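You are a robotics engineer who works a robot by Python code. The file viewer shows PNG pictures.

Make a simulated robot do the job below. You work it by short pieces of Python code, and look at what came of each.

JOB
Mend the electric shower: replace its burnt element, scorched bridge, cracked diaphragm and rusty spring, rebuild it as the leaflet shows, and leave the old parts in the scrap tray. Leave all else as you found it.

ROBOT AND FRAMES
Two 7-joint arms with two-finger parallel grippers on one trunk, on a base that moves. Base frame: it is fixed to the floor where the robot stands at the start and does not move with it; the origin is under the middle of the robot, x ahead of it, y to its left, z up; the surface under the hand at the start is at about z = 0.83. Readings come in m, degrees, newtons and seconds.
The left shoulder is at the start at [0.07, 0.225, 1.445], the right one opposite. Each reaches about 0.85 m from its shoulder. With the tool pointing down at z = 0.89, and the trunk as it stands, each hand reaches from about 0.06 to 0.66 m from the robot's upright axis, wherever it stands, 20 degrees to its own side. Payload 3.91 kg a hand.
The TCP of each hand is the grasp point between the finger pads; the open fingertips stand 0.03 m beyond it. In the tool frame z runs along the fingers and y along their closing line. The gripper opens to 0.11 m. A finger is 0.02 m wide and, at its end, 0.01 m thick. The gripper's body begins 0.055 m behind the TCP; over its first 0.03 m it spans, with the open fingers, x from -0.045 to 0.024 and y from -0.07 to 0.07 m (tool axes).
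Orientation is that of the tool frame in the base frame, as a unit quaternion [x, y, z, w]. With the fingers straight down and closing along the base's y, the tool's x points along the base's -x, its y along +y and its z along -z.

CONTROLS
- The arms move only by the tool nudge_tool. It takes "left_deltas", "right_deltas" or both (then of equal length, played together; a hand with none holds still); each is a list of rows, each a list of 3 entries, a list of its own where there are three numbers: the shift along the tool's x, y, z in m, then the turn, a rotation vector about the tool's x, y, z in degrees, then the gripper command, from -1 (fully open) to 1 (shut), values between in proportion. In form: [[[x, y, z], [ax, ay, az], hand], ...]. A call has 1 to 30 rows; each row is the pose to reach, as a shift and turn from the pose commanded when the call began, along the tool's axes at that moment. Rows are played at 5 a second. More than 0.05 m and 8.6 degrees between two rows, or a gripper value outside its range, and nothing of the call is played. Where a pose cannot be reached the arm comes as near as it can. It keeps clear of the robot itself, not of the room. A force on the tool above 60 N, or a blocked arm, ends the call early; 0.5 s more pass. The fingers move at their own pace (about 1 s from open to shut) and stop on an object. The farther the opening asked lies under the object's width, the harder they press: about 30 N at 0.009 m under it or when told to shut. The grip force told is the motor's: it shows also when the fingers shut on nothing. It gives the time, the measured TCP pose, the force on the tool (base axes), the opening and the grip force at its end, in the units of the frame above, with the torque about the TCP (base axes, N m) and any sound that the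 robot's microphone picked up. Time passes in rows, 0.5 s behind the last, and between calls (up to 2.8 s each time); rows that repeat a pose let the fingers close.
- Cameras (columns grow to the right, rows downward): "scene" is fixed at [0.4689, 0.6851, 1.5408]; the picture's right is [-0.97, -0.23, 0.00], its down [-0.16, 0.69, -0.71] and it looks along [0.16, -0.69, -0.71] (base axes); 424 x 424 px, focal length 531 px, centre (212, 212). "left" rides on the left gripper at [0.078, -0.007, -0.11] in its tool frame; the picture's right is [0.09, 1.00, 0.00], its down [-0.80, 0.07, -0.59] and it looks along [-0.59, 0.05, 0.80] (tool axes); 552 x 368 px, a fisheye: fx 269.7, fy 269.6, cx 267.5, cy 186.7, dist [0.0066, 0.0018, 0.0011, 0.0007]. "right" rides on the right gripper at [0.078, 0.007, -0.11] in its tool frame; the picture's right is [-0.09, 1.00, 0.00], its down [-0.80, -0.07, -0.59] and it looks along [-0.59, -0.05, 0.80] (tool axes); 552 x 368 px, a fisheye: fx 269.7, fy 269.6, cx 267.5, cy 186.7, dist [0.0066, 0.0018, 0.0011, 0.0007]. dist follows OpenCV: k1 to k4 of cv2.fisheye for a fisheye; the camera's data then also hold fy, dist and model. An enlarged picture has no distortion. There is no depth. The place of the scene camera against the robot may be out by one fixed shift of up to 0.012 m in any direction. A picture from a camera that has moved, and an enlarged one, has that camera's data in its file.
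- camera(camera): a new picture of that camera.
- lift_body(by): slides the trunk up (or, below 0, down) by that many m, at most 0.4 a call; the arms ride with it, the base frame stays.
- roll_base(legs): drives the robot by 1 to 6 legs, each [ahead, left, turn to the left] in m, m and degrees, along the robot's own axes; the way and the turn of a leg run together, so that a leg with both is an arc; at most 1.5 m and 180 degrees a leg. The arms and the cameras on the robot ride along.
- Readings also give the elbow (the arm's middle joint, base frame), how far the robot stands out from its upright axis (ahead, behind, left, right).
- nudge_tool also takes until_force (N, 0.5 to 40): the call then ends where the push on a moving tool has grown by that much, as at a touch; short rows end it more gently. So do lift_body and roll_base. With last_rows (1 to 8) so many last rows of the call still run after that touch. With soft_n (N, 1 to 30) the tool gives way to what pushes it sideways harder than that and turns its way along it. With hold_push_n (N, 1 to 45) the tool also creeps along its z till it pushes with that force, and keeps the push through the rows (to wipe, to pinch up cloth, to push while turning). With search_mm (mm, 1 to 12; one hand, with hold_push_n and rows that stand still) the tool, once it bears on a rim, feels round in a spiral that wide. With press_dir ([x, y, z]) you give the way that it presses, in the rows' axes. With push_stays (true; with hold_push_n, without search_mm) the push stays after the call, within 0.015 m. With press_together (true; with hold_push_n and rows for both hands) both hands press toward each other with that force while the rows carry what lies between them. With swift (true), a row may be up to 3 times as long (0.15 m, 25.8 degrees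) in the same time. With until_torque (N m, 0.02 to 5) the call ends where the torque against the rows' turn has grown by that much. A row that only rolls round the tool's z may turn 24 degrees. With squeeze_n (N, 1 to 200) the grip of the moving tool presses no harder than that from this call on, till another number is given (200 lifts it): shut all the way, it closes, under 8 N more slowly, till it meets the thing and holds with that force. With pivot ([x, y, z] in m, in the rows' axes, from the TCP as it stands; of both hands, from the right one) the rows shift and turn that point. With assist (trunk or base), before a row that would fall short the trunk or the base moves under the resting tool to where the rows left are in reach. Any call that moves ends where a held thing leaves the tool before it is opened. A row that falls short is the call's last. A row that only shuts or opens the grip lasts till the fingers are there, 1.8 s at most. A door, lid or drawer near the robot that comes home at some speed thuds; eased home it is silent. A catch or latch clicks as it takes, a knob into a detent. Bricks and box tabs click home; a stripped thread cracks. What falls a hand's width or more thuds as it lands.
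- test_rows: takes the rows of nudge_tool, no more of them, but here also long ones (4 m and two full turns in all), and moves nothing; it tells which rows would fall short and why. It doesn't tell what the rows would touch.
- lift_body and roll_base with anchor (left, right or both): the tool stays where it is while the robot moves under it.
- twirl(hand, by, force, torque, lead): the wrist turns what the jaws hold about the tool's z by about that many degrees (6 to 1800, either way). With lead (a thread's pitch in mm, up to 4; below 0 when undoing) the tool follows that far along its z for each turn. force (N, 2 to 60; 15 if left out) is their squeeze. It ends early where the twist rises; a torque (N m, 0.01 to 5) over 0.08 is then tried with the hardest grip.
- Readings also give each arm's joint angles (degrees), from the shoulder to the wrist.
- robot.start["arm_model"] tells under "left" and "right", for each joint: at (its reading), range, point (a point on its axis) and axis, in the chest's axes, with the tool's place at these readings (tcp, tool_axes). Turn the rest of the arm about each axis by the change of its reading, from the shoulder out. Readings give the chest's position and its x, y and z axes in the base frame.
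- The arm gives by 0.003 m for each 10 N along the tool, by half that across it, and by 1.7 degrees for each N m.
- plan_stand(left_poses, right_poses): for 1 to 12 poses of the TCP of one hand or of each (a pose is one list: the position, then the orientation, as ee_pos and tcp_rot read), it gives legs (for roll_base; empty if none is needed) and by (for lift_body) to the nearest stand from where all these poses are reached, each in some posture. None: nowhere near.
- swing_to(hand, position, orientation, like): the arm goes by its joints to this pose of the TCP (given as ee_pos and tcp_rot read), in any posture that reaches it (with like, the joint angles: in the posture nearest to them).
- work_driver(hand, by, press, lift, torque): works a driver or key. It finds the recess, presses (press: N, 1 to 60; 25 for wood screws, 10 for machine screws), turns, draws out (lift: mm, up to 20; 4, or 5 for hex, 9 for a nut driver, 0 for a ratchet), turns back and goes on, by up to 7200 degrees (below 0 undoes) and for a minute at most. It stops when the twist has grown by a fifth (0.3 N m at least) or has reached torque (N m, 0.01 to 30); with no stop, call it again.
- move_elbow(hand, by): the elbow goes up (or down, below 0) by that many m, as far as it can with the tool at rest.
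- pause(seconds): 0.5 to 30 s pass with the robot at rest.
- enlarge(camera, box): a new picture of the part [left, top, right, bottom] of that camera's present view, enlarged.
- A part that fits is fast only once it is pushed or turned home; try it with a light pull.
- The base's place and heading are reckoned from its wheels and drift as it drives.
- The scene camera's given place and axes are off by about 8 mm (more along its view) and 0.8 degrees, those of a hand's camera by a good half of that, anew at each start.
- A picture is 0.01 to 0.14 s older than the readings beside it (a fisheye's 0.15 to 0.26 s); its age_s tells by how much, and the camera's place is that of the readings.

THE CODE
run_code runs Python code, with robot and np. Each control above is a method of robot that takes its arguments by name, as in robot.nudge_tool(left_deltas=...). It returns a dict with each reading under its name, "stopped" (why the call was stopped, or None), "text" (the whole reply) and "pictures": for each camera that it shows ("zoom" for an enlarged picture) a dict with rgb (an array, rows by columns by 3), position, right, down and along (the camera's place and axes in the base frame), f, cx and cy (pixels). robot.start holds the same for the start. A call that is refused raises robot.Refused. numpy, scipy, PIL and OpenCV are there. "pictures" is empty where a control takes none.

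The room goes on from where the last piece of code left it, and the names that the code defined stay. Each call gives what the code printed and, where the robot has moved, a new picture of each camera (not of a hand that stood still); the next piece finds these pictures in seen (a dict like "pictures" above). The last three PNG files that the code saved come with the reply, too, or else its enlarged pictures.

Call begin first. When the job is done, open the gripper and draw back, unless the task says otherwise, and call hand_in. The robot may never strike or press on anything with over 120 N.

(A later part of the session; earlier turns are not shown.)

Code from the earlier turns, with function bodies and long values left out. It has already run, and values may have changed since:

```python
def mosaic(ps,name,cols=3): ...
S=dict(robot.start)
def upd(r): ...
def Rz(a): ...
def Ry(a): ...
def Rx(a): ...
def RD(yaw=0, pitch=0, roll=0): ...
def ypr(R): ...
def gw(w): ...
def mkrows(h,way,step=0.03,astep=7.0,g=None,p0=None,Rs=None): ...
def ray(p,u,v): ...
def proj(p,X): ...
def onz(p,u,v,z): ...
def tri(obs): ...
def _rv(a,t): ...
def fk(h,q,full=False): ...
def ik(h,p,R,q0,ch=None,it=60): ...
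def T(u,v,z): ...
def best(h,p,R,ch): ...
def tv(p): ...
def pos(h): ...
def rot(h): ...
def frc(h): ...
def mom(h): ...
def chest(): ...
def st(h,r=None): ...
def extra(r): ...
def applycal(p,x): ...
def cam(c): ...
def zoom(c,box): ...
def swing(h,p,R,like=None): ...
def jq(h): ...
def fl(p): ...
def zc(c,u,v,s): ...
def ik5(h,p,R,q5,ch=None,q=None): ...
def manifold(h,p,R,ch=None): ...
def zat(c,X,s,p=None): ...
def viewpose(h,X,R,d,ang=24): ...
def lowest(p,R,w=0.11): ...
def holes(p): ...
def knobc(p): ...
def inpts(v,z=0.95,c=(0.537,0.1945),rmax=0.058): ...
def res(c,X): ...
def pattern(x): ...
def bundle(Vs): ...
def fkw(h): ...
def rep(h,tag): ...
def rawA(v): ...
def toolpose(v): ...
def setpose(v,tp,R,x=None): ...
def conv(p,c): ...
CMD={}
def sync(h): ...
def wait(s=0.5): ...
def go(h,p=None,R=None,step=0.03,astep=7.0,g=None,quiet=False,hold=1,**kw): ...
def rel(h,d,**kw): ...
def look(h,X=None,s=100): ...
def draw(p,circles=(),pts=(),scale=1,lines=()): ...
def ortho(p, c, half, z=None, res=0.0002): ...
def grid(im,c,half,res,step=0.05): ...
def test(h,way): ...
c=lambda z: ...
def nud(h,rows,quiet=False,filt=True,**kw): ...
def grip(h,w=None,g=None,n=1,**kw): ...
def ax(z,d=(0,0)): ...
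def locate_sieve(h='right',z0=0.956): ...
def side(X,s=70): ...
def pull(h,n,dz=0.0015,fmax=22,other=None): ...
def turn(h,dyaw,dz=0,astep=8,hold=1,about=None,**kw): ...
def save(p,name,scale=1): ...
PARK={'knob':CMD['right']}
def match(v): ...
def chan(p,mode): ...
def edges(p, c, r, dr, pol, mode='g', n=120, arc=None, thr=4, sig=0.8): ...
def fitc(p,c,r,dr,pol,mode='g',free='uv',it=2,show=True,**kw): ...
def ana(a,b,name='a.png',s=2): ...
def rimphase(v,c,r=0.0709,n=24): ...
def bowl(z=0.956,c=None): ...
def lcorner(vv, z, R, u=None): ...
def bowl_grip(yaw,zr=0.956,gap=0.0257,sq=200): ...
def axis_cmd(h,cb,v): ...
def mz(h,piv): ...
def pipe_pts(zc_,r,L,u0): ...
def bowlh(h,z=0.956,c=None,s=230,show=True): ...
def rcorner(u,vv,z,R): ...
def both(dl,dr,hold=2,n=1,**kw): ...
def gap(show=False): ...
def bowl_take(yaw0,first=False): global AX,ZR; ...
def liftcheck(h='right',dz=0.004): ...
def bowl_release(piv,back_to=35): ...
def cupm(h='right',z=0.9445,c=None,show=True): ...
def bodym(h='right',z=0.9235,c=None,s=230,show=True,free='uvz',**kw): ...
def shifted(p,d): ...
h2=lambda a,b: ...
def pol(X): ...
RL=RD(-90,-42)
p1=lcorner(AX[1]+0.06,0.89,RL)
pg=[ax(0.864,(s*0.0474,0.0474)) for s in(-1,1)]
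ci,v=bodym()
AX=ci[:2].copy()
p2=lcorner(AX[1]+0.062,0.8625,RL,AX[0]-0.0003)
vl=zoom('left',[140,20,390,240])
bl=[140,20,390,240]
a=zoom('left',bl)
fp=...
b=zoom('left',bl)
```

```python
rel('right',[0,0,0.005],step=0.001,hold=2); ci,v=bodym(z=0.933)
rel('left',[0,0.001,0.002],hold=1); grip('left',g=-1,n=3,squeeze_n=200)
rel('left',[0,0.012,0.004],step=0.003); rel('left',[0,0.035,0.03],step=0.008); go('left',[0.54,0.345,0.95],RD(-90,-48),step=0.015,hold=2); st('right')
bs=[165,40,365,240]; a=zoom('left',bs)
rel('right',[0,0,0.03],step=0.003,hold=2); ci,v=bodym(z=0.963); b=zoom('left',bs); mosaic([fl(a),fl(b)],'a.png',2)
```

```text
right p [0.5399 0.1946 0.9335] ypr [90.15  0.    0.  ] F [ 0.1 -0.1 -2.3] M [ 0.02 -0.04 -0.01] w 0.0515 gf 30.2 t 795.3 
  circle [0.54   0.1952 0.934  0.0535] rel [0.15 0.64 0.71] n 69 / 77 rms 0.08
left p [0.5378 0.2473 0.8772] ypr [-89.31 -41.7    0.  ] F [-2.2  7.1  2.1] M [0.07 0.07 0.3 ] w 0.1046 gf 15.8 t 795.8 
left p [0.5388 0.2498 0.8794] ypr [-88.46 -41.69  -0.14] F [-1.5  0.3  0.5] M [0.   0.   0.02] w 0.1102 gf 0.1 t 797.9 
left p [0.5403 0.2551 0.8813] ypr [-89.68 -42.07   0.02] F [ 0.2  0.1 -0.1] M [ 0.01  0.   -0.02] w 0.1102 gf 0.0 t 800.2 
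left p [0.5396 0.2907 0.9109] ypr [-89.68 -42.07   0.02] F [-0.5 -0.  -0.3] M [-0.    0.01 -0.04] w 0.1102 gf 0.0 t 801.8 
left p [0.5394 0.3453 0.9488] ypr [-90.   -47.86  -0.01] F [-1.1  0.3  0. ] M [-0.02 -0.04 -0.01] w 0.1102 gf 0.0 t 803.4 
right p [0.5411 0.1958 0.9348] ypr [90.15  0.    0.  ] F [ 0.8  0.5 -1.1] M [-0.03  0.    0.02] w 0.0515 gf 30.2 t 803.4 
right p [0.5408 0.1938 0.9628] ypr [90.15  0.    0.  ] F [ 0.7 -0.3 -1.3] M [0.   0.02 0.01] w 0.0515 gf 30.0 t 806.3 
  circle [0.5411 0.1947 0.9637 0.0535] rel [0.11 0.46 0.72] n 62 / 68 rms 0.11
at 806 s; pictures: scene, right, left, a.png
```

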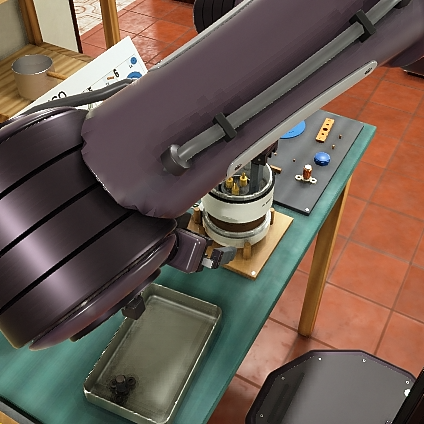

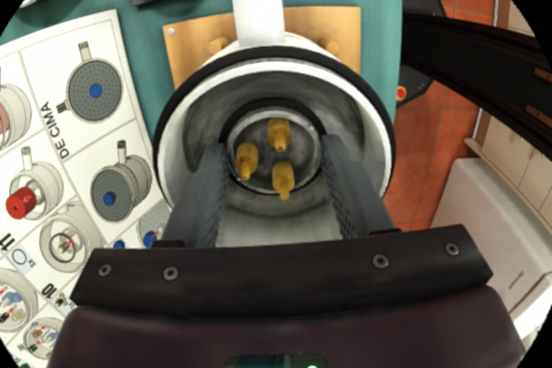

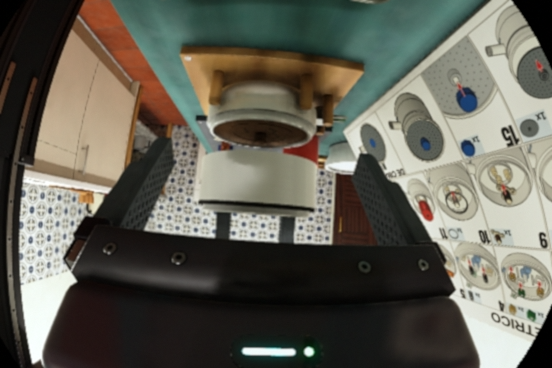

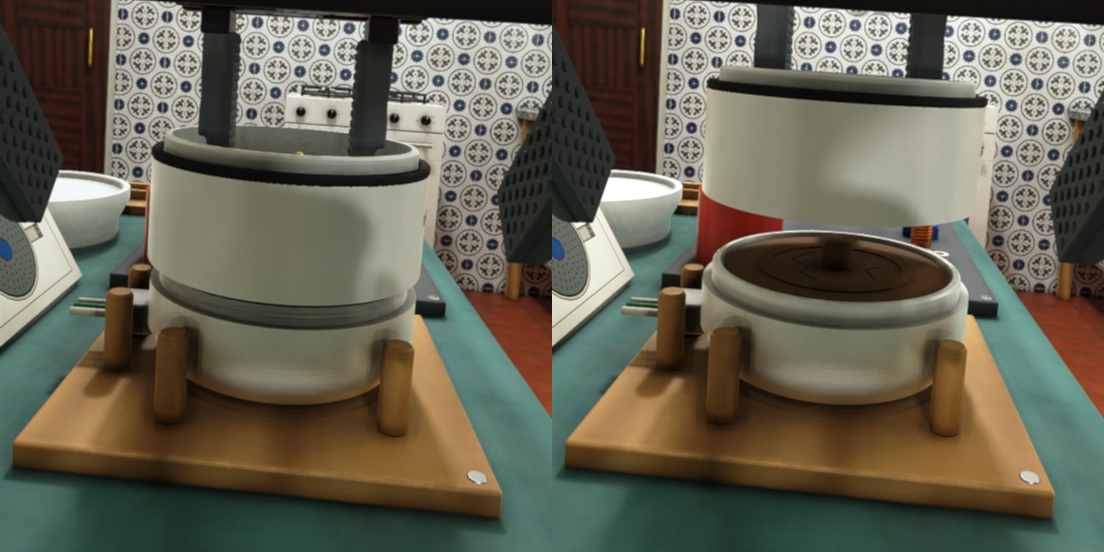

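```python
BODY_IN=ci[:3]-v['P']
go('right',ax(0.995),RD(90),step=0.008,hold=0)
go('right',[0.56,-0.12,0.995],RD(90),step=0.015,hold=0); turn('right',90,astep=5)
test('right',[([0.737,-0.16,0.99],RD(180)),([0.737,-0.16,0.89],RD(180))])
go('right',[0.737,-0.16,0.98],RD(180),step=0.015,hold=0); go('right',[0.737,-0.16,0.92],RD(180),step=0.01,hold=2); jq('right')
ci,v=bodym(z=0.921,c=[0.737,-0.16])
```

```text
right p [0.5386 0.1958 0.9956] ypr [90.31  0.    0.  ] F [ 0.2  0.5 -1.5] M [-0.01 -0.    0.01] w 0.0515 gf 29.6 t 807.6 
right p [ 0.5586 -0.1195  0.9964] ypr [89.74 -0.23  0.11] F [ 0.2  0.1 -2.5] M [ 0.02 -0.   -0.03] w 0.0515 gf 29.8 t 813.2 
right p [ 0.5596 -0.1198  0.9975] ypr [179.9   -0.1    0.13] F [-0.1  0.5 -2.4] M [-0.04  0.02  0.02] w 0.0515 gf 29.9 t 817.3 
every row is in reach
right p [ 0.7381 -0.1603  0.9824] ypr [179.79   0.37   0.18] F [-0.5  0.3 -1.2] M [-0.01 -0.01  0.  ] w 0.0515 gf 29.9 t 820.4 
right p [ 0.738  -0.1609  0.9215] ypr [-179.87    0.02    0.11] F [-0.2  0.3 -2.4] M [ 0.01 -0.03  0.04] w 0.0515 gf 29.6 t 823.1 
right q [74.6, 36.4, -120.5, 57.1, -49.3, 9.0, -62.9] elbow [ 0.5122 -0.2047  1.3665]
  circle [ 0.737  -0.1608  0.9218  0.0535] rel [-0.25  0.09  0.57] n 71 / 73 rms 0.08
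at 823 s; pictures: scene, right, 1038_zoom.png
```

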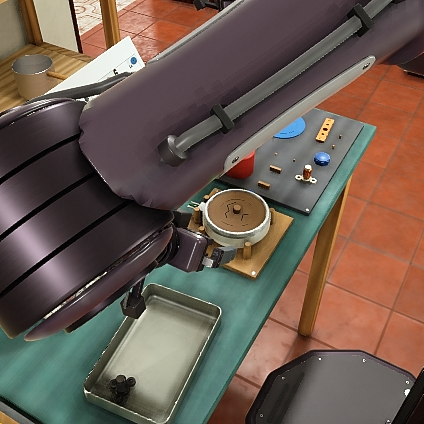

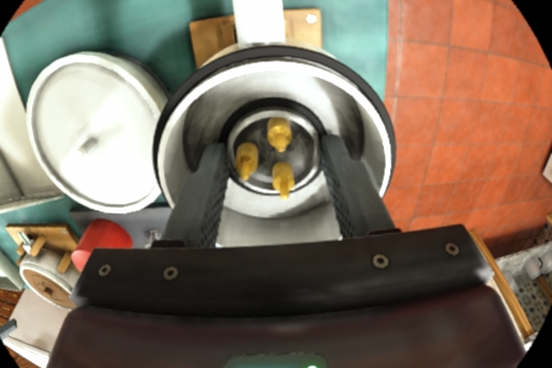

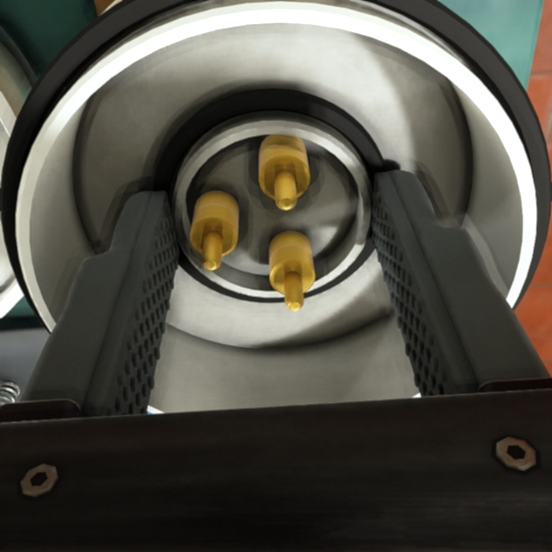

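```python
r=go('right',[0.737,-0.16,0.885],RD(180),step=0.0013,until_force=3); wait(0.5); st('right')
if r['stopped']:
    rel('right',[0,0,-0.0006],hold=2); ci,v=bodym(z=pos('right')[2],c=[0.737,-0.16])
    grip('right',w=0.06,n=3); PARK['body']=CMD['right']; ci,v=bodym(z=ci[2],c=ci[:2])
    rel('right',[0,0,0.045],step=0.008,hold=2); ci,v=bodym(z=ci[2],c=ci[:2]); PARK['body_c']=ci[:3].copy()
    save(v,'a.png')
```

```text
>> stopped in row 25 (right hand): the force on the tool changed by as much as was asked; the commanded pose now lies on the row's line, as far along as the tool got
right p [ 0.7357 -0.1589  0.8931] ypr [-179.87    0.03    0.23] F [ 0.2 -0.8 -1.9] M [0.01 0.   0.02] w 0.0515 gf 29.6 t 828.5 STOP stopped in row 25 (right hand): the force on the tool changed by as much as was asked; the commanded pose now lies on the row's line, as far along as the tool got
right p [ 0.7357 -0.1591  0.8934] ypr [-179.87    0.03    0.23] F [-0.4  0.5 -2.5] M [-0.   -0.02  0.03] w 0.0515 gf 29.7 t 829.0 
right p [ 0.7362 -0.16    0.8941] ypr [-179.87    0.13    0.1 ] F [-0.7  0.1 -0.1] M [-0.01  0.02  0.04] w 0.0515 gf 30.5 t 829.7 
  circle [ 0.7356 -0.1599  0.8941  0.0535] rel [-0.05  0.24  0.51] n 71 / 73 rms 0.05
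right p [ 0.7364 -0.1597  0.8939] ypr [-179.87    0.      0.  ] F [-1.4  0.   2.5] M [ 0.03  0.01 -0.01] w 0.0593 gf 0.0 t 830.9 
  circle [ 0.7357 -0.1584  0.8941  0.0535] rel [-0.12  1.47  0.72] n 70 / 74 rms 0.05
right p [ 0.7361 -0.1606  0.939 ] ypr [-179.87    0.02    0.11] F [-0.4 -0.  -0.3] M [ 0.03  0.01 -0.06] w 0.0598 gf 0.1 t 832.7 
  circle [ 0.737  -0.1601  0.8949  0.0535] rel [  0.57   0.58 -44.08] n 93 / 97 rms 0.07
at 833 s; pictures: scene, right, a.png
```

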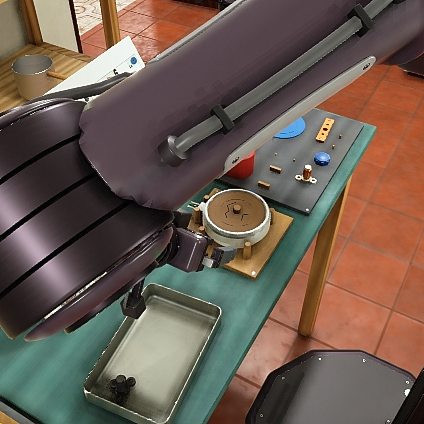

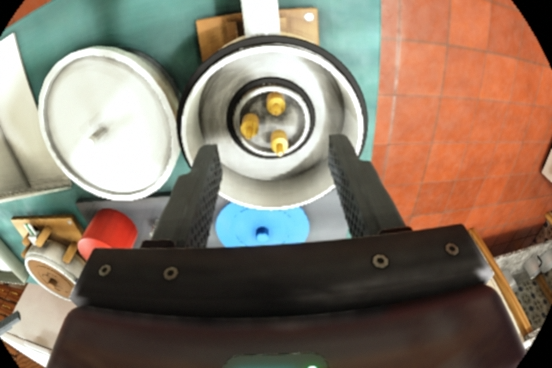

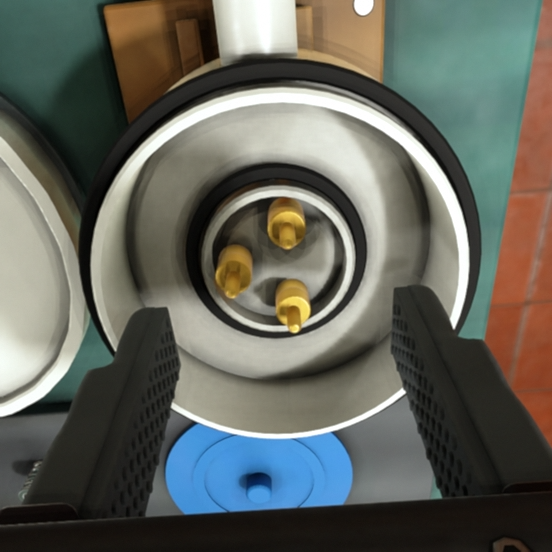

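```python
go('right',[0.70,-0.16,0.99],RD(180),step=0.02,hold=0); go('right',[0.56,-0.05,0.99],RD(90),hold=0)
SIDER=([0.535,0.075,0.95],RD(90,-30))
go('right',*SIDER,hold=2,g=gw(0.08)); jq('right')
go('left',[0.54,0.28,0.99],RD(-90,0),g=gw(0.03)); go('left',ax(0.94),RD(-90,0),step=0.02,hold=3)
vl=zat('left',ax(0.875),220); vr=zat('right',ax(0.875),170)
cs=[(ax(0.879),0.0525),(ax(0.886),0.006),(ax(0.8705),0.060)]
mosaic([draw(vl,cs),fl(dict(rgb=draw(vr,cs)))],'a.png',2)
```

```text
right p [ 0.7006 -0.1617  0.9906] ypr [-179.87    0.13    0.1 ] F [ 0.3 -0.2 -0.3] M [-0.    0.07  0.03] w 0.0598 gf 0.1 t 834.1 
right p [ 0.5595 -0.0484  0.9921] ypr [89.58  0.    0.  ] F [-0.6  0.9 -0.7] M [0.01 0.05 0.  ] w 0.0598 gf 0.0 t 837.2 
right p [0.5363 0.0749 0.9501] ypr [ 90.03 -29.93   0.23] F [0.3 0.1 0.5] M [-0.    0.01  0.02] w 0.0796 gf 0.0 t 838.7 
right q [56.2, 54.5, -104.5, 107.3, -32.3, -7.3, 37.9] elbow [ 0.4264 -0.2715  1.3343]
left p [0.5395 0.2804 0.9889] ypr [-90.17   0.16  -0.02] F [ 0.4 -0.2  0.6] M [0.   0.02 0.  ] w 0.0302 gf 0.0 t 841.1 
left p [0.5413 0.1955 0.9404] ypr [-90.17   0.16  -0.02] F [ 0.  -0.5 -0.3] M [-0.01 -0.02  0.01] w 0.0302 gf 0.1 t 842.8
at 843 s; pictures: scene, right, left, a.png
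```

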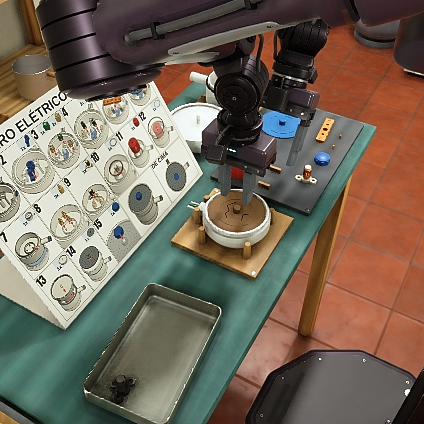

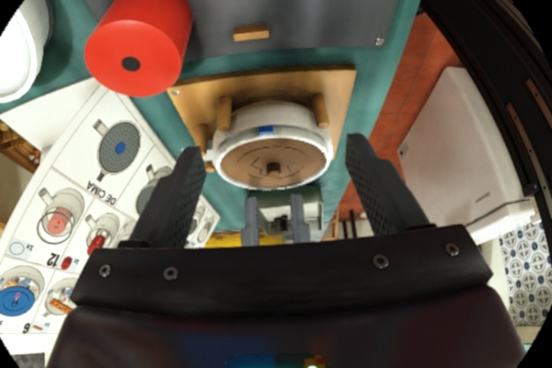

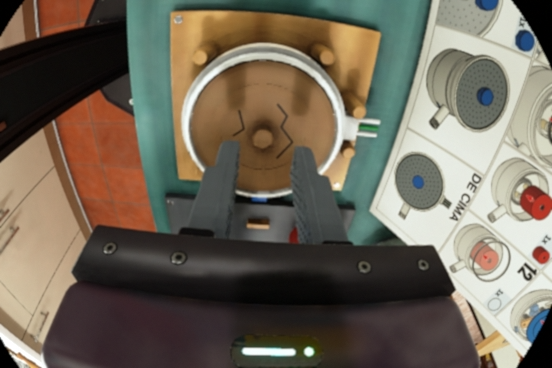

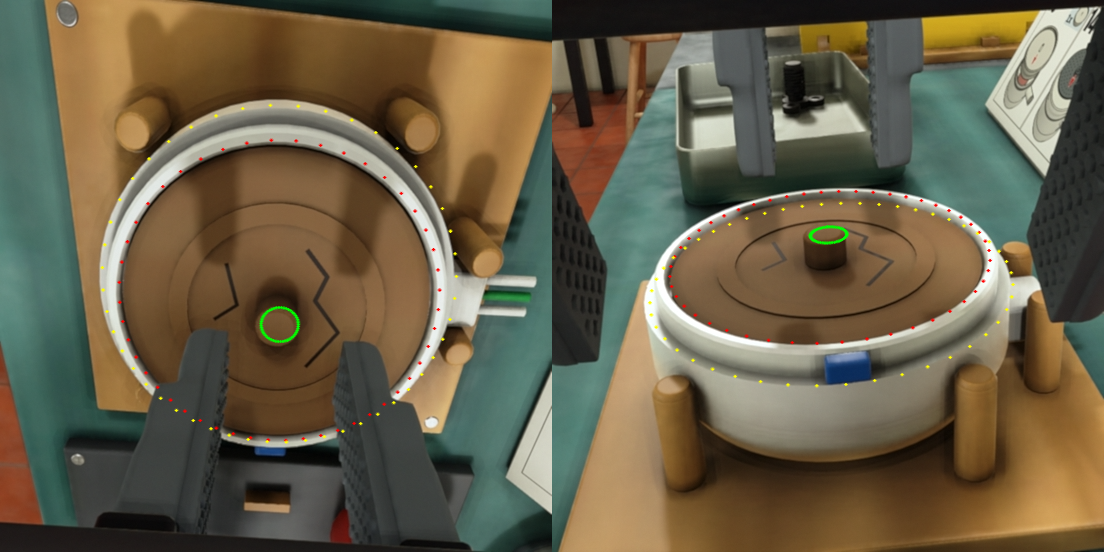

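```python
REF_DIA=[zat('right',ax(0.879,(0.0,0.05)),46),zat('right',ax(0.88),60)]
def brown(a): return a[...,0]-a[...,2]
cd=fitc(vl,ax(0.8775),0.0515,0.003,+1,'white',free='uvr'); cr=fitc(vr,ax(0.8775),0.0515,0.003,+1,'white',free='uvr',arc=[(10,170)])
kt=fitc(vl,[*cd[:2],0.886],0.0068,0.002,0,'g',free='uvr',arc=[(180,360)],thr=1)
d=cd[:3]-vl['P']
rel('left',[d[0],d[1],0.918-vl['P'][2]],step=0.008,hold=3)
vl=zat('left',ax(0.875),230); cd=fitc(vl,cd[:3],cd[3],0.002,+1,'white',free='uvz'); d=cd[:3]-vl['P']
rel('left',[d[0],d[1],0],hold=1,quiet=True); r=rel('left',[0,0,-0.014],step=0.001,until_force=2); wait(0.5); st('left')
vl=zat('left',ax(0.875),230); cd=fitc(vl,cd[:3],cd[3],0.002,+1,'white',free='uvz')
rel('left',[0,0,0.0008],hold=1); grip('left',g=1,n=3,squeeze_n=20); a=zat('right',ax(0.885),110)
pull('left',4,fmax=3); b=zat('right',ax(0.885),110); mosaic([fl(REF_DIA[0]),fl(a),fl(b)],'a.png')
```

```text
circle [0.5394 0.195  0.8775 0.0517] rel [ -1.89   0.12 -62.11] n 67 / 76 rms 0.17
  circle [0.5419 0.2004 0.8775 0.0499] rel [  7.19 125.97 -73.09] n 24 / 28 rms 0.17
  circle [0.5393 0.1945 0.886  0.0068] rel [ -1.96  -0.35 -53.61] n 60 / 60 rms 0.07
left p [0.5387 0.1966 0.9179] ypr [-90.17   0.16  -0.02] F [-0.4  0.3 -0.2] M [0.02 0.05 0.  ] w 0.0302 gf 0.1 t 844.1 
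  circle [0.5397 0.1947 0.8777 0.0517] rel [  0.49  -1.3  -40.  ] n 64 / 74 rms 0.24
left p [0.5402 0.1944 0.9051] ypr [-90.17   0.16  -0.02] F [ 0.6 -0.6  0.4] M [-0.02  0.05 -0.02] w 0.0302 gf 0.0 t 847.8 
left p [0.5402 0.1945 0.9051] ypr [-90.17   0.16  -0.02] F [ 0.1 -0.6  0.3] M [-0.04 -0.    0.03] w 0.0302 gf 0.1 t 848.3 
  circle [0.5396 0.1939 0.8773 0.0517] rel [  0.01  -0.34 -27.59] n 61 / 69 rms 0.22
left p [0.5407 0.1948 0.9055] ypr [-90.17   0.16  -0.02] F [-0.7 -1.   0.4] M [-0.02  0.04 -0.01] w 0.0302 gf 0.1 t 848.8 
left p [0.5393 0.1944 0.9068] ypr [-90.17   0.09   0.07] F [0.6 0.7 1.8] M [-0.02 -0.03 -0.02] w 0.0127 gf 18.1 t 850.8 
0 z 0.9078 F [ 0.1 -0.2  0.1] M [0.01 0.03 0.  ] w 0.0127 
1 z 0.9088 F [ 0.2 -1.2 -1.3] M [0.04 0.   0.01] w 0.0127 
2 z 0.9115 F [ 0.5  0.8 -0.9] M [-0.01  0.01  0.03] w 0.0127 
3 z 0.9119 F [-0.5  0.1 -1. ] M [-0.02 -0.02 -0.02] w 0.0127
at 854 s; pictures: scene, left, a.png
```

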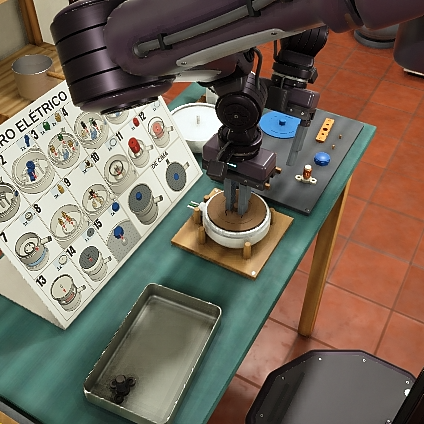

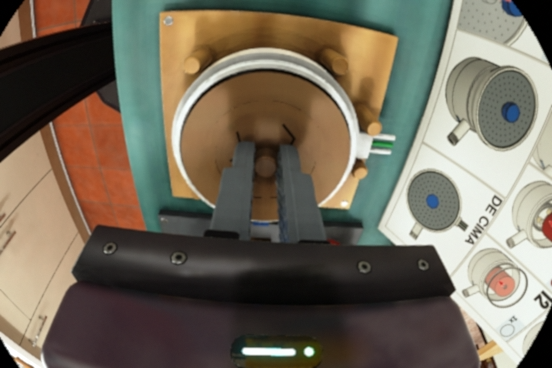

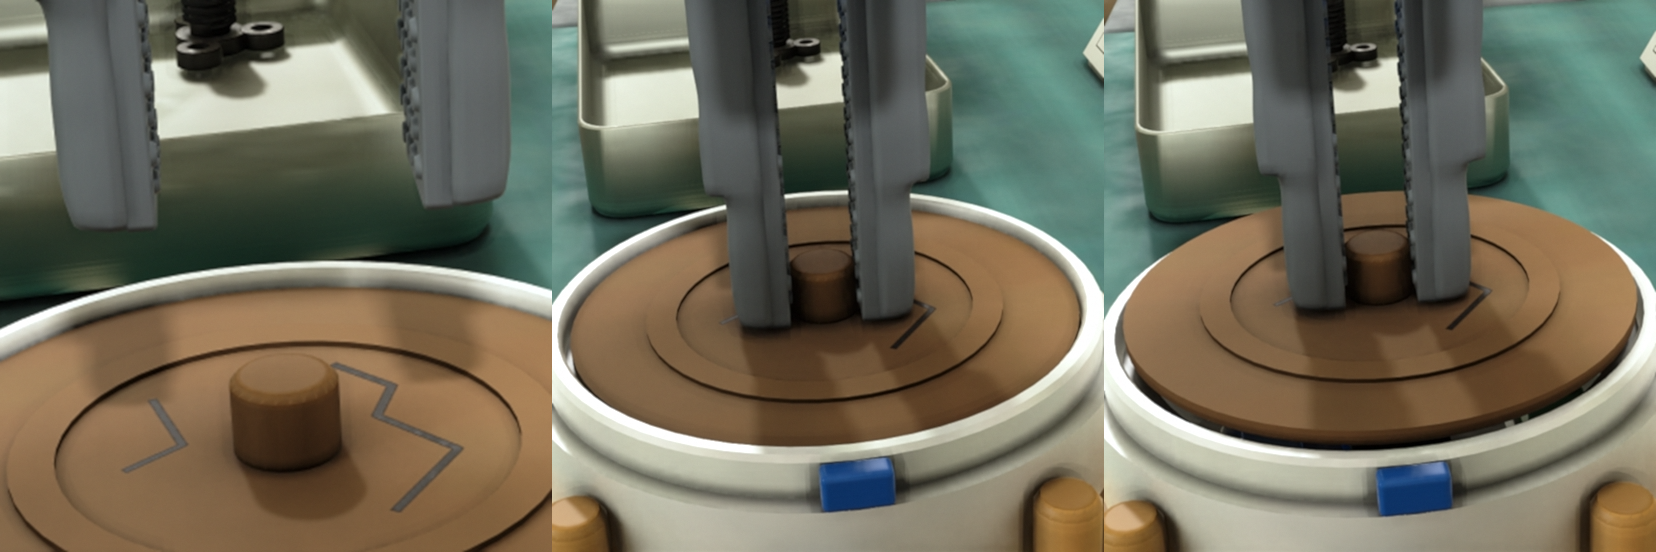

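```python
rel('left',[0,0,0.012],step=0.003,hold=0); rel('left',[0,0,0.035],step=0.01,hold=1); a=zat('right',ax(0.87),130)
go('left',[0.5235,0.449,0.955],RD(-90),step=0.02,hold=0); go('left',[0.5235,0.449,0.90],RD(-90),step=0.012,hold=2); pl=cam('left')
r=go('left',[0.5235,0.449,0.852],RD(-90),step=0.0017,until_force=2); wait(0.5); st('left')
grip('left',w=0.028,n=3); rel('left',[0,0,0.06],step=0.012,hold=2)
save(fl(a),'a.png',2)
```

```text
left p [0.5389 0.194  0.924 ] ypr [-90.17   0.07  -0.09] F [ 0.3 -0.1 -0.3] M [ 0.04  0.01 -0.03] w 0.0127 gf 18.2 t 855.0 
left p [0.5392 0.1941 0.9581] ypr [-90.17   0.07  -0.09] F [ 0.4  0.4 -0.6] M [ 0.01  0.   -0.01] w 0.0127 gf 17.6 t 856.3 
left p [0.521  0.4469 0.9578] ypr [-89.69  -0.02  -0.16] F [-0.2  0.8 -0.1] M [0.01 0.   0.01] w 0.0127 gf 17.8 t 860.0 
left p [0.5228 0.4504 0.8985] ypr [-89.69   0.     0.  ] F [ 0.2 -0.6 -0.8] M [-0.02 -0.01  0.01] w 0.0127 gf 17.7 t 861.6 
  >> stopped in row 27 (left hand): the force on the tool changed by as much as was asked; the commanded pose now lies on the row's line, as far along as the tool got
left p [0.5237 0.4484 0.8589] ypr [-90.1    0.18   0.14] F [-0.2  1.1 -0.4] M [-0.   -0.02 -0.01] w 0.0127 gf 18.2 t 867.5 STOP stopped in row 27 (left hand): the force on the tool changed by as much as was asked; the commanded pose now lies on the row's line, as far along as the tool got
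left p [0.5235 0.4484 0.859 ] ypr [-90.1    0.18   0.14] F [ 0.2 -0.2 -0.4] M [-0.   -0.02  0.05] w 0.0127 gf 18.0 t 868.0 
left p [0.5241 0.4488 0.8588] ypr [-90.1    0.25   0.05] F [ 0.3 -0.5  0.4] M [-0.02 -0.02  0.02] w 0.0279 gf 0.2 t 869.8 
left p [0.5248 0.4499 0.9184] ypr [-90.1    0.18   0.14] F [-0.9  0.6 -1. ] M [-0.02  0.02 -0.02] w 0.0279 gf 0.0 t 871.2
at 871 s; pictures: scene, left, a.png
```

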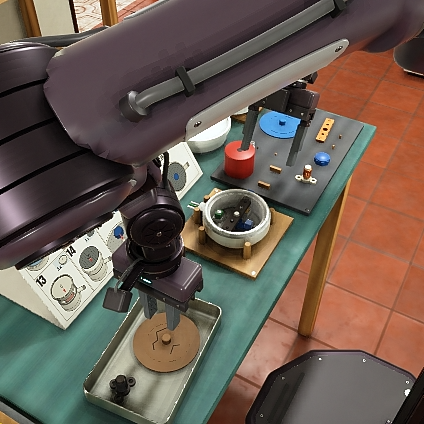

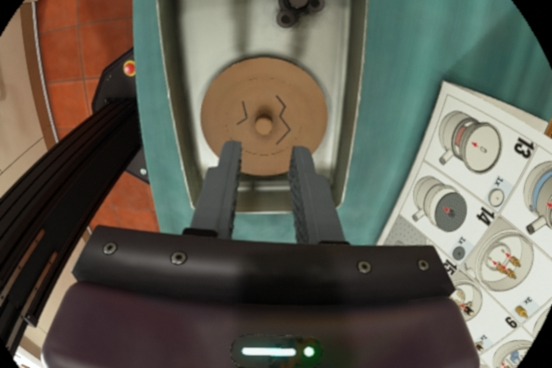

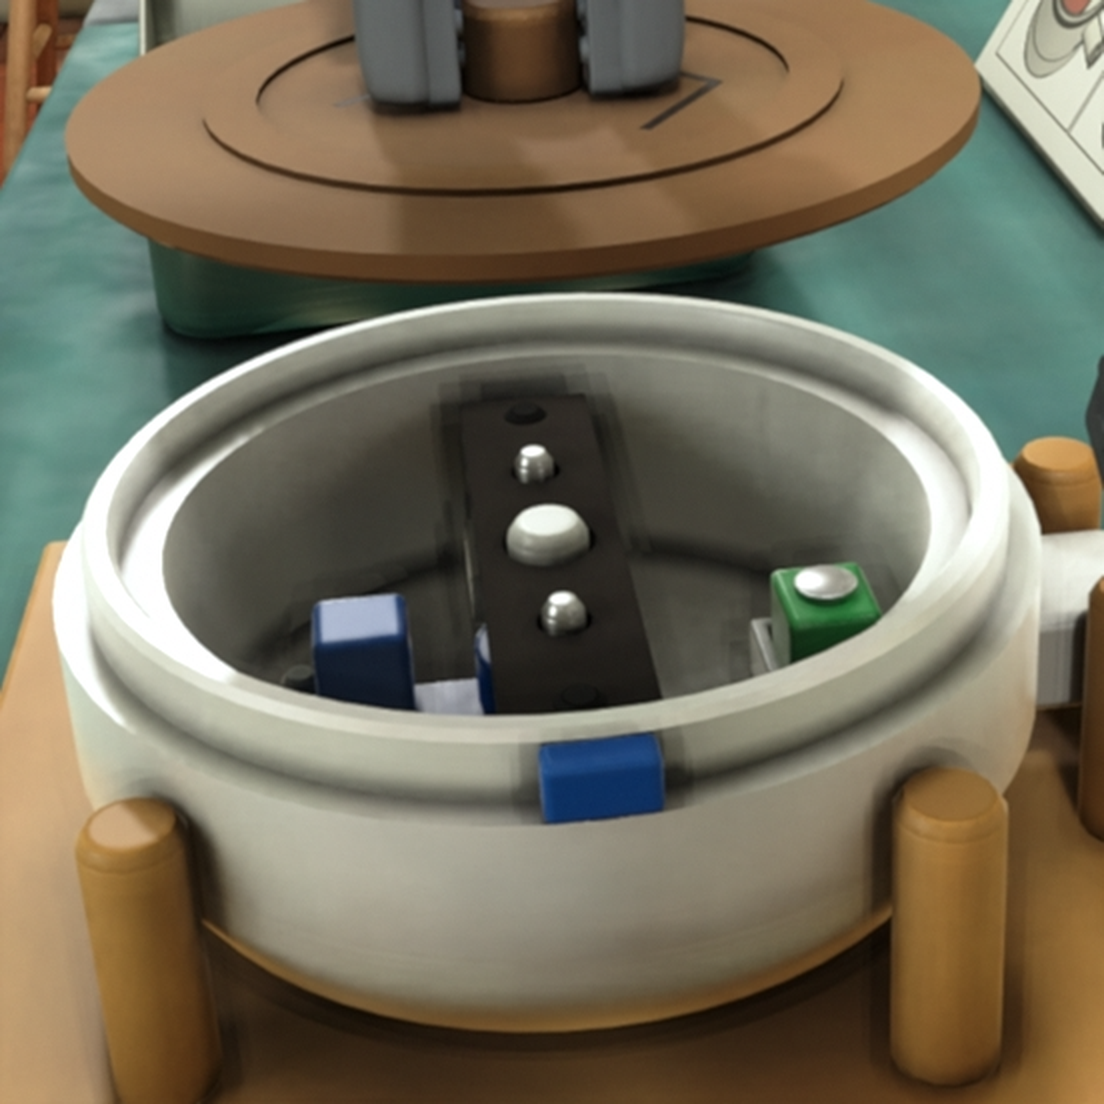

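```python
go('left',[0.53,0.32,0.97],RD(-90,0),g=gw(0.07)); go('left',ax(0.935),RD(-90,0),step=0.02,hold=3)
C1=zat('left',ax(0.865),190); R1=zat('right',ax(0.865),130)
go('left',ax(0.935,(0,-0.025)),RD(-90,20),hold=3); C2=zat('left',ax(0.865),190)
cs=[(ax(0.879),0.0535),(ax(0.872),0.047)]
save(draw(C1,cs,scale=2),'a.png'); save(draw(C2,cs,scale=2),'b.png')
```

```text
left p [0.5291 0.3216 0.9698] ypr [-90.1    0.02   0.16] F [0.4 0.5 0. ] M [ 0.01 -0.01  0.03] w 0.0701 gf 0.1 t 872.8 
left p [0.5412 0.1948 0.9352] ypr [-90.01  -0.37  -0.28] F [ 0.7  1.3 -0.1] M [-0.    0.01 -0.04] w 0.0701 gf 0.0 t 874.8 
left p [0.5415 0.1707 0.9363] ypr [-89.99  19.82   0.09] F [0.2 0.8 0. ] M [ 0.01 -0.01 -0.01] w 0.0701 gf 0.0 t 877.0
at 877 s; pictures: scene, left, a.png, b.png
```

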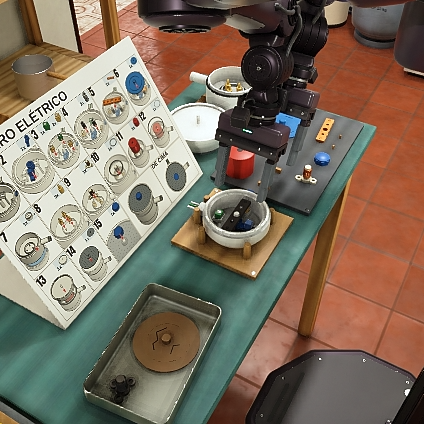

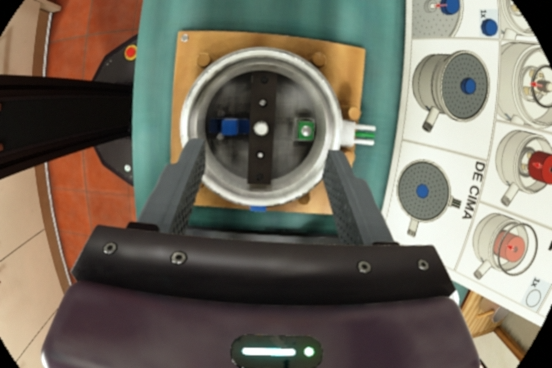

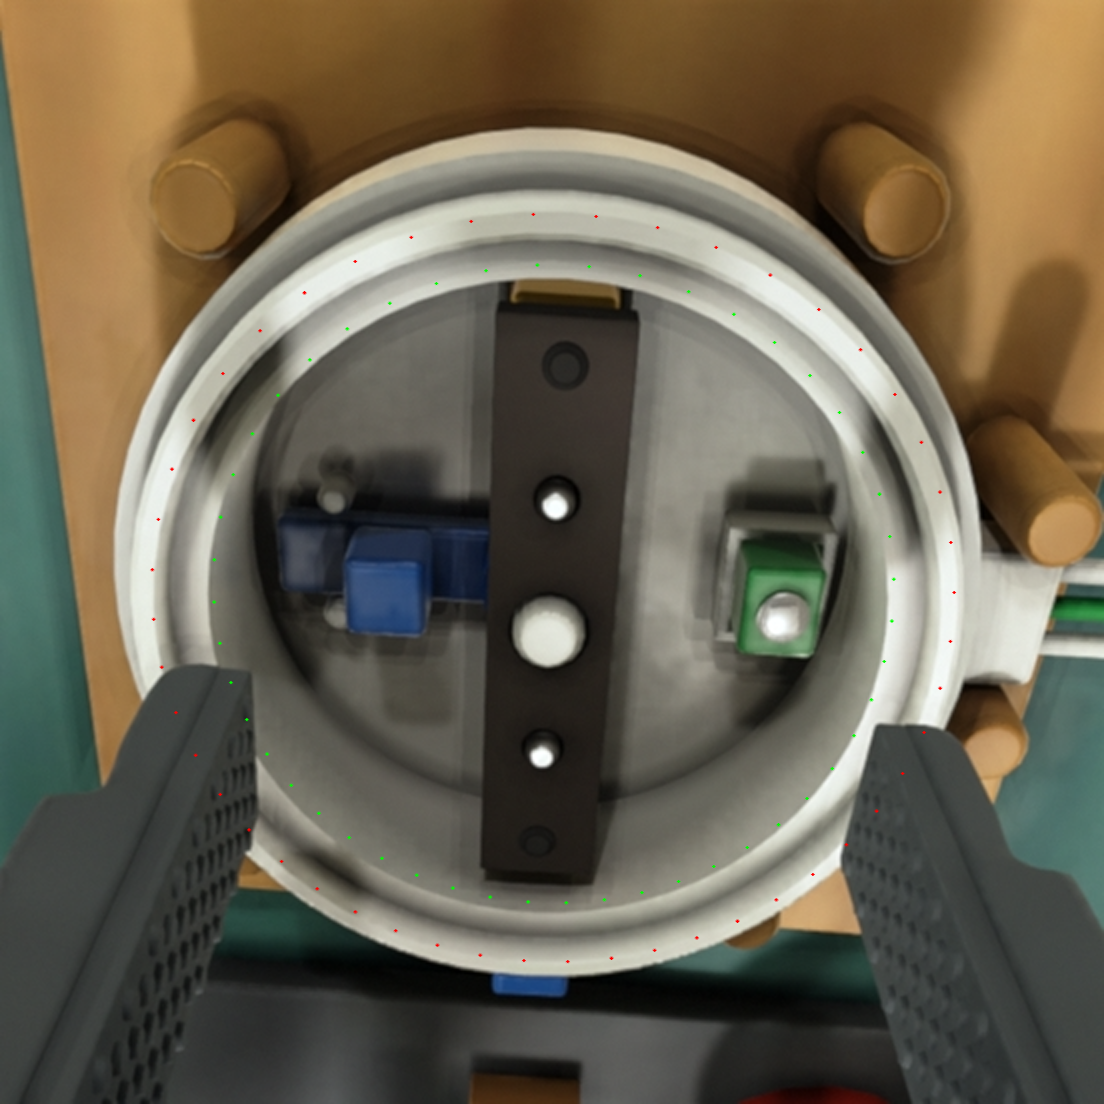

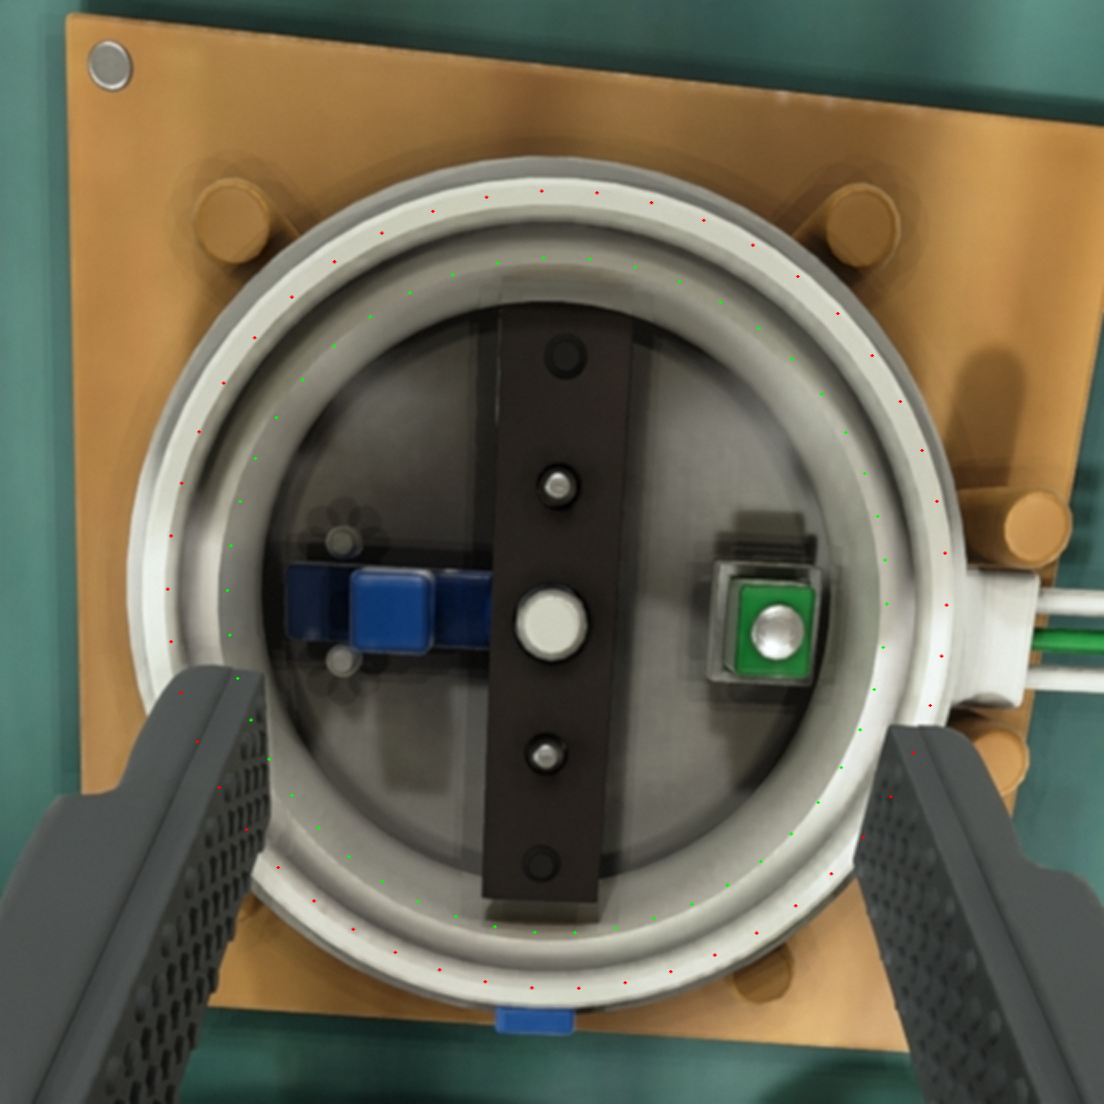

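```python
f1=[(548,634),(555,505),(541,756),(565,367),(536,842),(481,867),(597,873),(387,595),(781,620),(334,499)]
f2=[(551,625),(558,484),(546,757),(566,357),(540,864),(483,896),(598,901),(389,612),(776,633),(342,541)]
nm=['post','pin+','pin-','riv+','riv-','corner1','corner2','sel','green','stop+']
for c_ in (C1,C2): fitc(c_,ax(0.872),0.0465,0.0015,+1,'g',free='uvr',thr=1.5)
for n,a,b in zip(nm,f1,f2):
    X,e=tri([(C1,*h2(*a)),(C2,*h2(*b))]); print(n,np.round((X-ax(0))*1000,1),e)
print('from right view:')
save(fl(dict(rgb=draw(R1,pts=[tri([(C1,*h2(*a)),(C2,*h2(*b))])[0] for a,b in zip(f1,f2)],scale=2))),'a.png')
```

```text
circle [0.5395 0.1936 0.872  0.0472] rel [ -2.02  -0.8  -63.65] n 104 / 106 rms 0.08
  circle [0.5399 0.1942 0.872  0.0465] rel [ -2.05  23.09 -64.18] n 57 / 67 rms 0.16
post [ -0.9  -1.1 870.6] [0.24, 0.24]
pin+ [ -1.6  18.2 872.8] [0.19, 0.19]
pin- [ -0.2 -20.  872.1] [0.15, 0.15]
riv+ [ -1.9  34.9 870.1] [0.18, 0.18]
riv- [  0.3 -36.8 870. ] [0.21, 0.21]
corner1 [ -8.1 -42.6 869.7] [0.18, 0.18]
corner2 [ 10.1 -42.1 869.6] [0.64, 0.64]
sel [-24.9  -2.  860.2] [0.46, 0.46]
green [ 33.5  -0.1 860.8] [0.18, 0.18]
stop+ [-34.    7.3 848.6] [0.27, 0.27]
from right view:
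at 877 s; pictures: a.png
```

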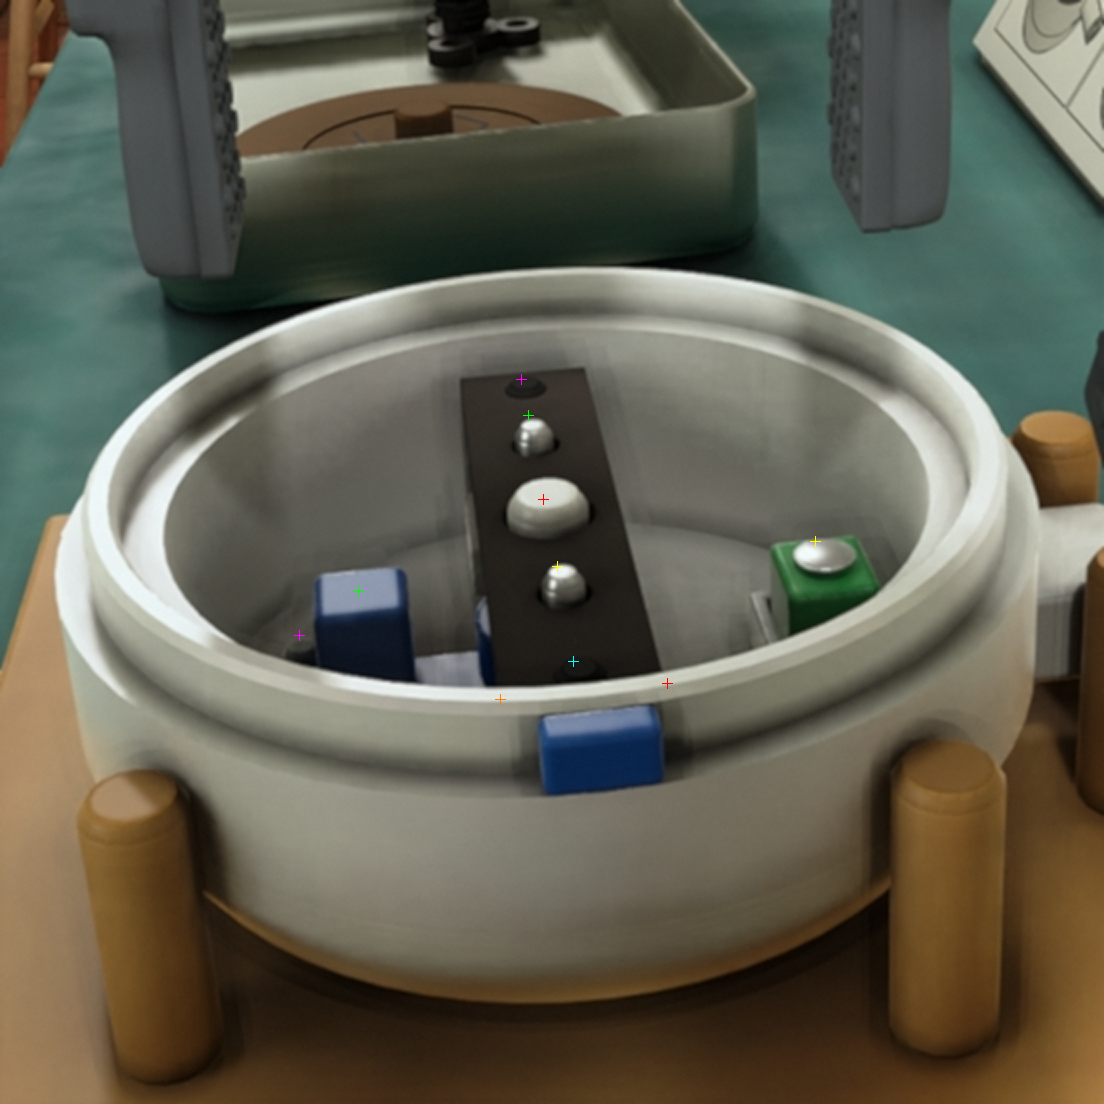

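```python
def capm(h,c=None,s=210,show=True,free='uvz'):
    c=AX if c is None else c
    v=zat(h,[c[0],c[1],0.868],s); x=fitc(v,[c[0],c[1],0.872],0.047,0.0025,+1,'g',free=free,thr=1.5,show=show); return x,v
def postm(h,c,show=True):
    v=zat(h,[c[0],c[1],0.871],60); x=fitc(v,[c[0],c[1],0.8705],0.0049,0.002,-1,'g',free='uv',thr=3,show=show); return x,v
AX=np.array([0.5395,0.194]); RB=RD(-88)
go('left',ax(0.915),RB,hold=3,g=gw(0.028)); x,v=capm('left'); xp,vp=postm('left',x); d=x[:3]-v['P']
rel('left',d+[0,0,0.029],step=0.006,hold=3); x,v=capm('left'); xp,vp=postm('left',x); d=x[:3]-v['P']
rel('left',d+[0,0,0.020],step=0.003,hold=3,until_force=2); x,v=capm('left'); xp,vp=postm('left',x)
mosaic([draw(v,[(x[:3],x[3])]),fl(zat('right',ax(0.868),80))],'a.png',2)
```

```text
left p [0.5424 0.1948 0.9165] ypr [-87.97   0.07  -0.09] F [ 0.7 -0.5  0. ] M [ 0.02 -0.01 -0.02] w 0.034 gf 0.1 t 878.7 
  circle [0.5404 0.1932 0.8726 0.047 ] rel [ -1.97  -0.89 -43.38] n 92 / 96 rms 0.07
  circle [0.5405 0.1937 0.8705 0.0049] rel [ -1.94  -0.47 -45.46] n 91 / 120 rms 0.19
left p [0.5384 0.1925 0.9011] ypr [-87.97   0.07  -0.09] F [0.1 0.1 0. ] M [-0.01  0.01 -0.01] w 0.0279 gf 0.0 t 880.1 
  circle [0.5402 0.1928 0.8728 0.047 ] rel [  1.5   -0.1  -27.68] n 88 / 98 rms 0.06
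  circle [0.5402 0.1939 0.8705 0.0049] rel [  1.49   0.99 -29.96] n 81 / 119 rms 0.18
left p [0.539  0.1937 0.8937] ypr [-87.97   0.07  -0.09] F [-0.2 -0.6 -0.5] M [-0.02  0.01 -0.01] w 0.0279 gf 0.0 t 881.5 
  circle [0.5395 0.1937 0.8724 0.047 ] rel [  0.41   0.38 -20.66] n 90 / 96 rms 0.07
  circle [0.5394 0.1951 0.8705 0.0049] rel [  0.37   1.77 -22.55] n 84 / 119 rms 0.15
at 882 s; pictures: scene, left, a.png
```

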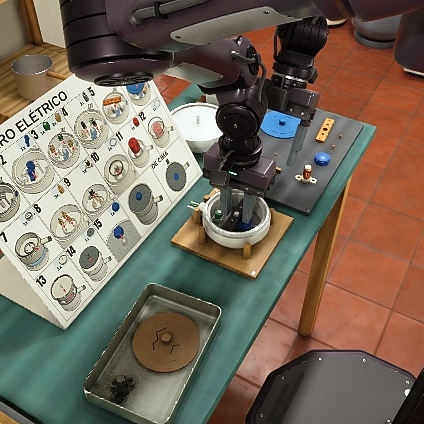

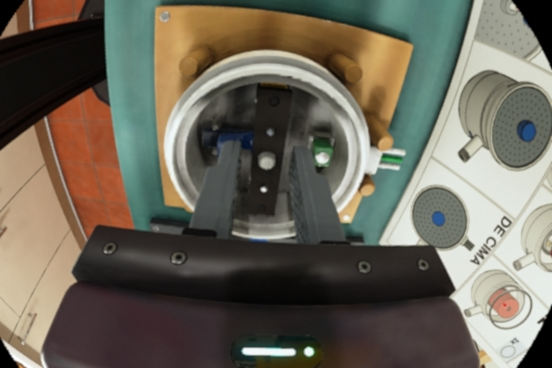

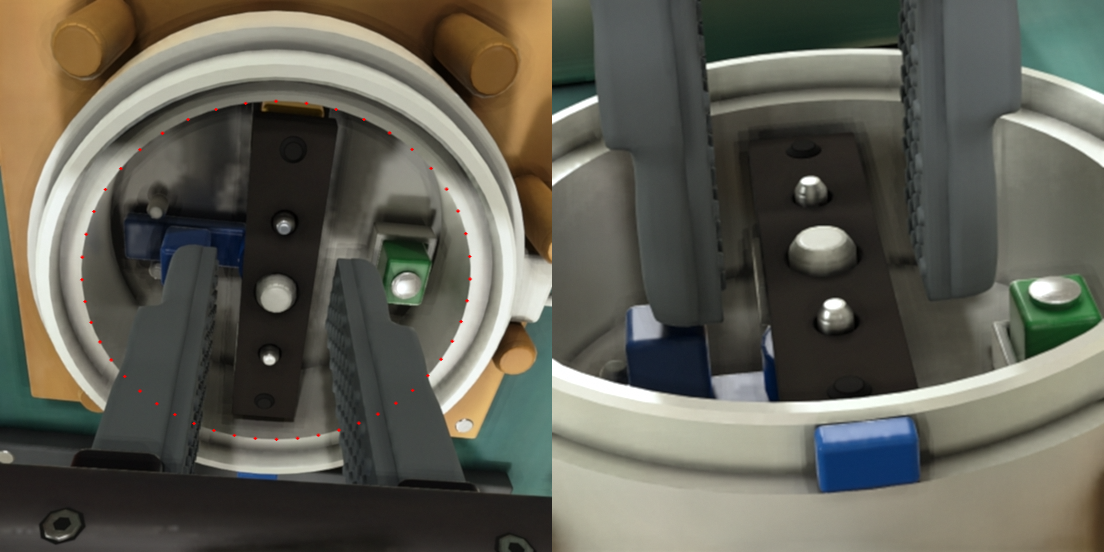

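```python
rel('left',[0.0003,0.0004,-0.0012],hold=2); grip('left',g=1,n=3,squeeze_n=20); a=zat('right',ax(0.868),80)
pull('left',5,fmax=3); b=zat('right',ax(0.868),80)
if frc('left')[2]>-2.5:
    rel('left',[0,0,0.012],step=0.002,hold=1); rel('left',[0,0,0.03],step=0.008,hold=1)
c1=zat('right',ax(0.88),110)
mosaic([fl(a),fl(b),fl(c1)],'a.png')
```

```text
left p [0.5405 0.1939 0.8912] ypr [-87.97   0.07  -0.09] F [ 0.5 -0.3 -0.9] M [ 0.03 -0.02 -0.03] w 0.0279 gf 0.0 t 882.2 
left p [0.5395 0.1943 0.8913] ypr [-87.81  -0.02  -0.16] F [ 0.2  0.1 -0.2] M [ 0.02  0.01 -0.02] w 0.0175 gf 17.4 t 883.9 
0 z 0.8943 F [1.1 0.2 0.4] M [ 0.03 -0.    0.  ] w 0.0175 
1 z 0.8938 F [-1.2 -0.2  0.2] M [0.02 0.01 0.01] w 0.0175 
2 z 0.8968 F [-0.1 -0.8 -0.3] M [0.   0.02 0.  ] w 0.0175 
3 z 0.8980 F [-0.4 -0.1 -0.7] M [-0.02  0.05  0.  ] w 0.0175 
4 z 0.8994 F [-0.2 -1.1 -0.8] M [0.01 0.   0.02] w 0.0175 
left p [0.539  0.1941 0.9135] ypr [-87.97  -0.02  -0.16] F [-1.   0.6  0.3] M [ 0.02  0.01 -0.01] w 0.0175 gf 17.9 t 889.0 
left p [0.5391 0.1951 0.9424] ypr [-87.97  -0.02  -0.16] F [ 0.8 -0.9 -0.6] M [ 0.04 -0.03  0.03] w 0.0175 gf 17.6 t 890.4
at 890 s; pictures: scene, left, a.png
```

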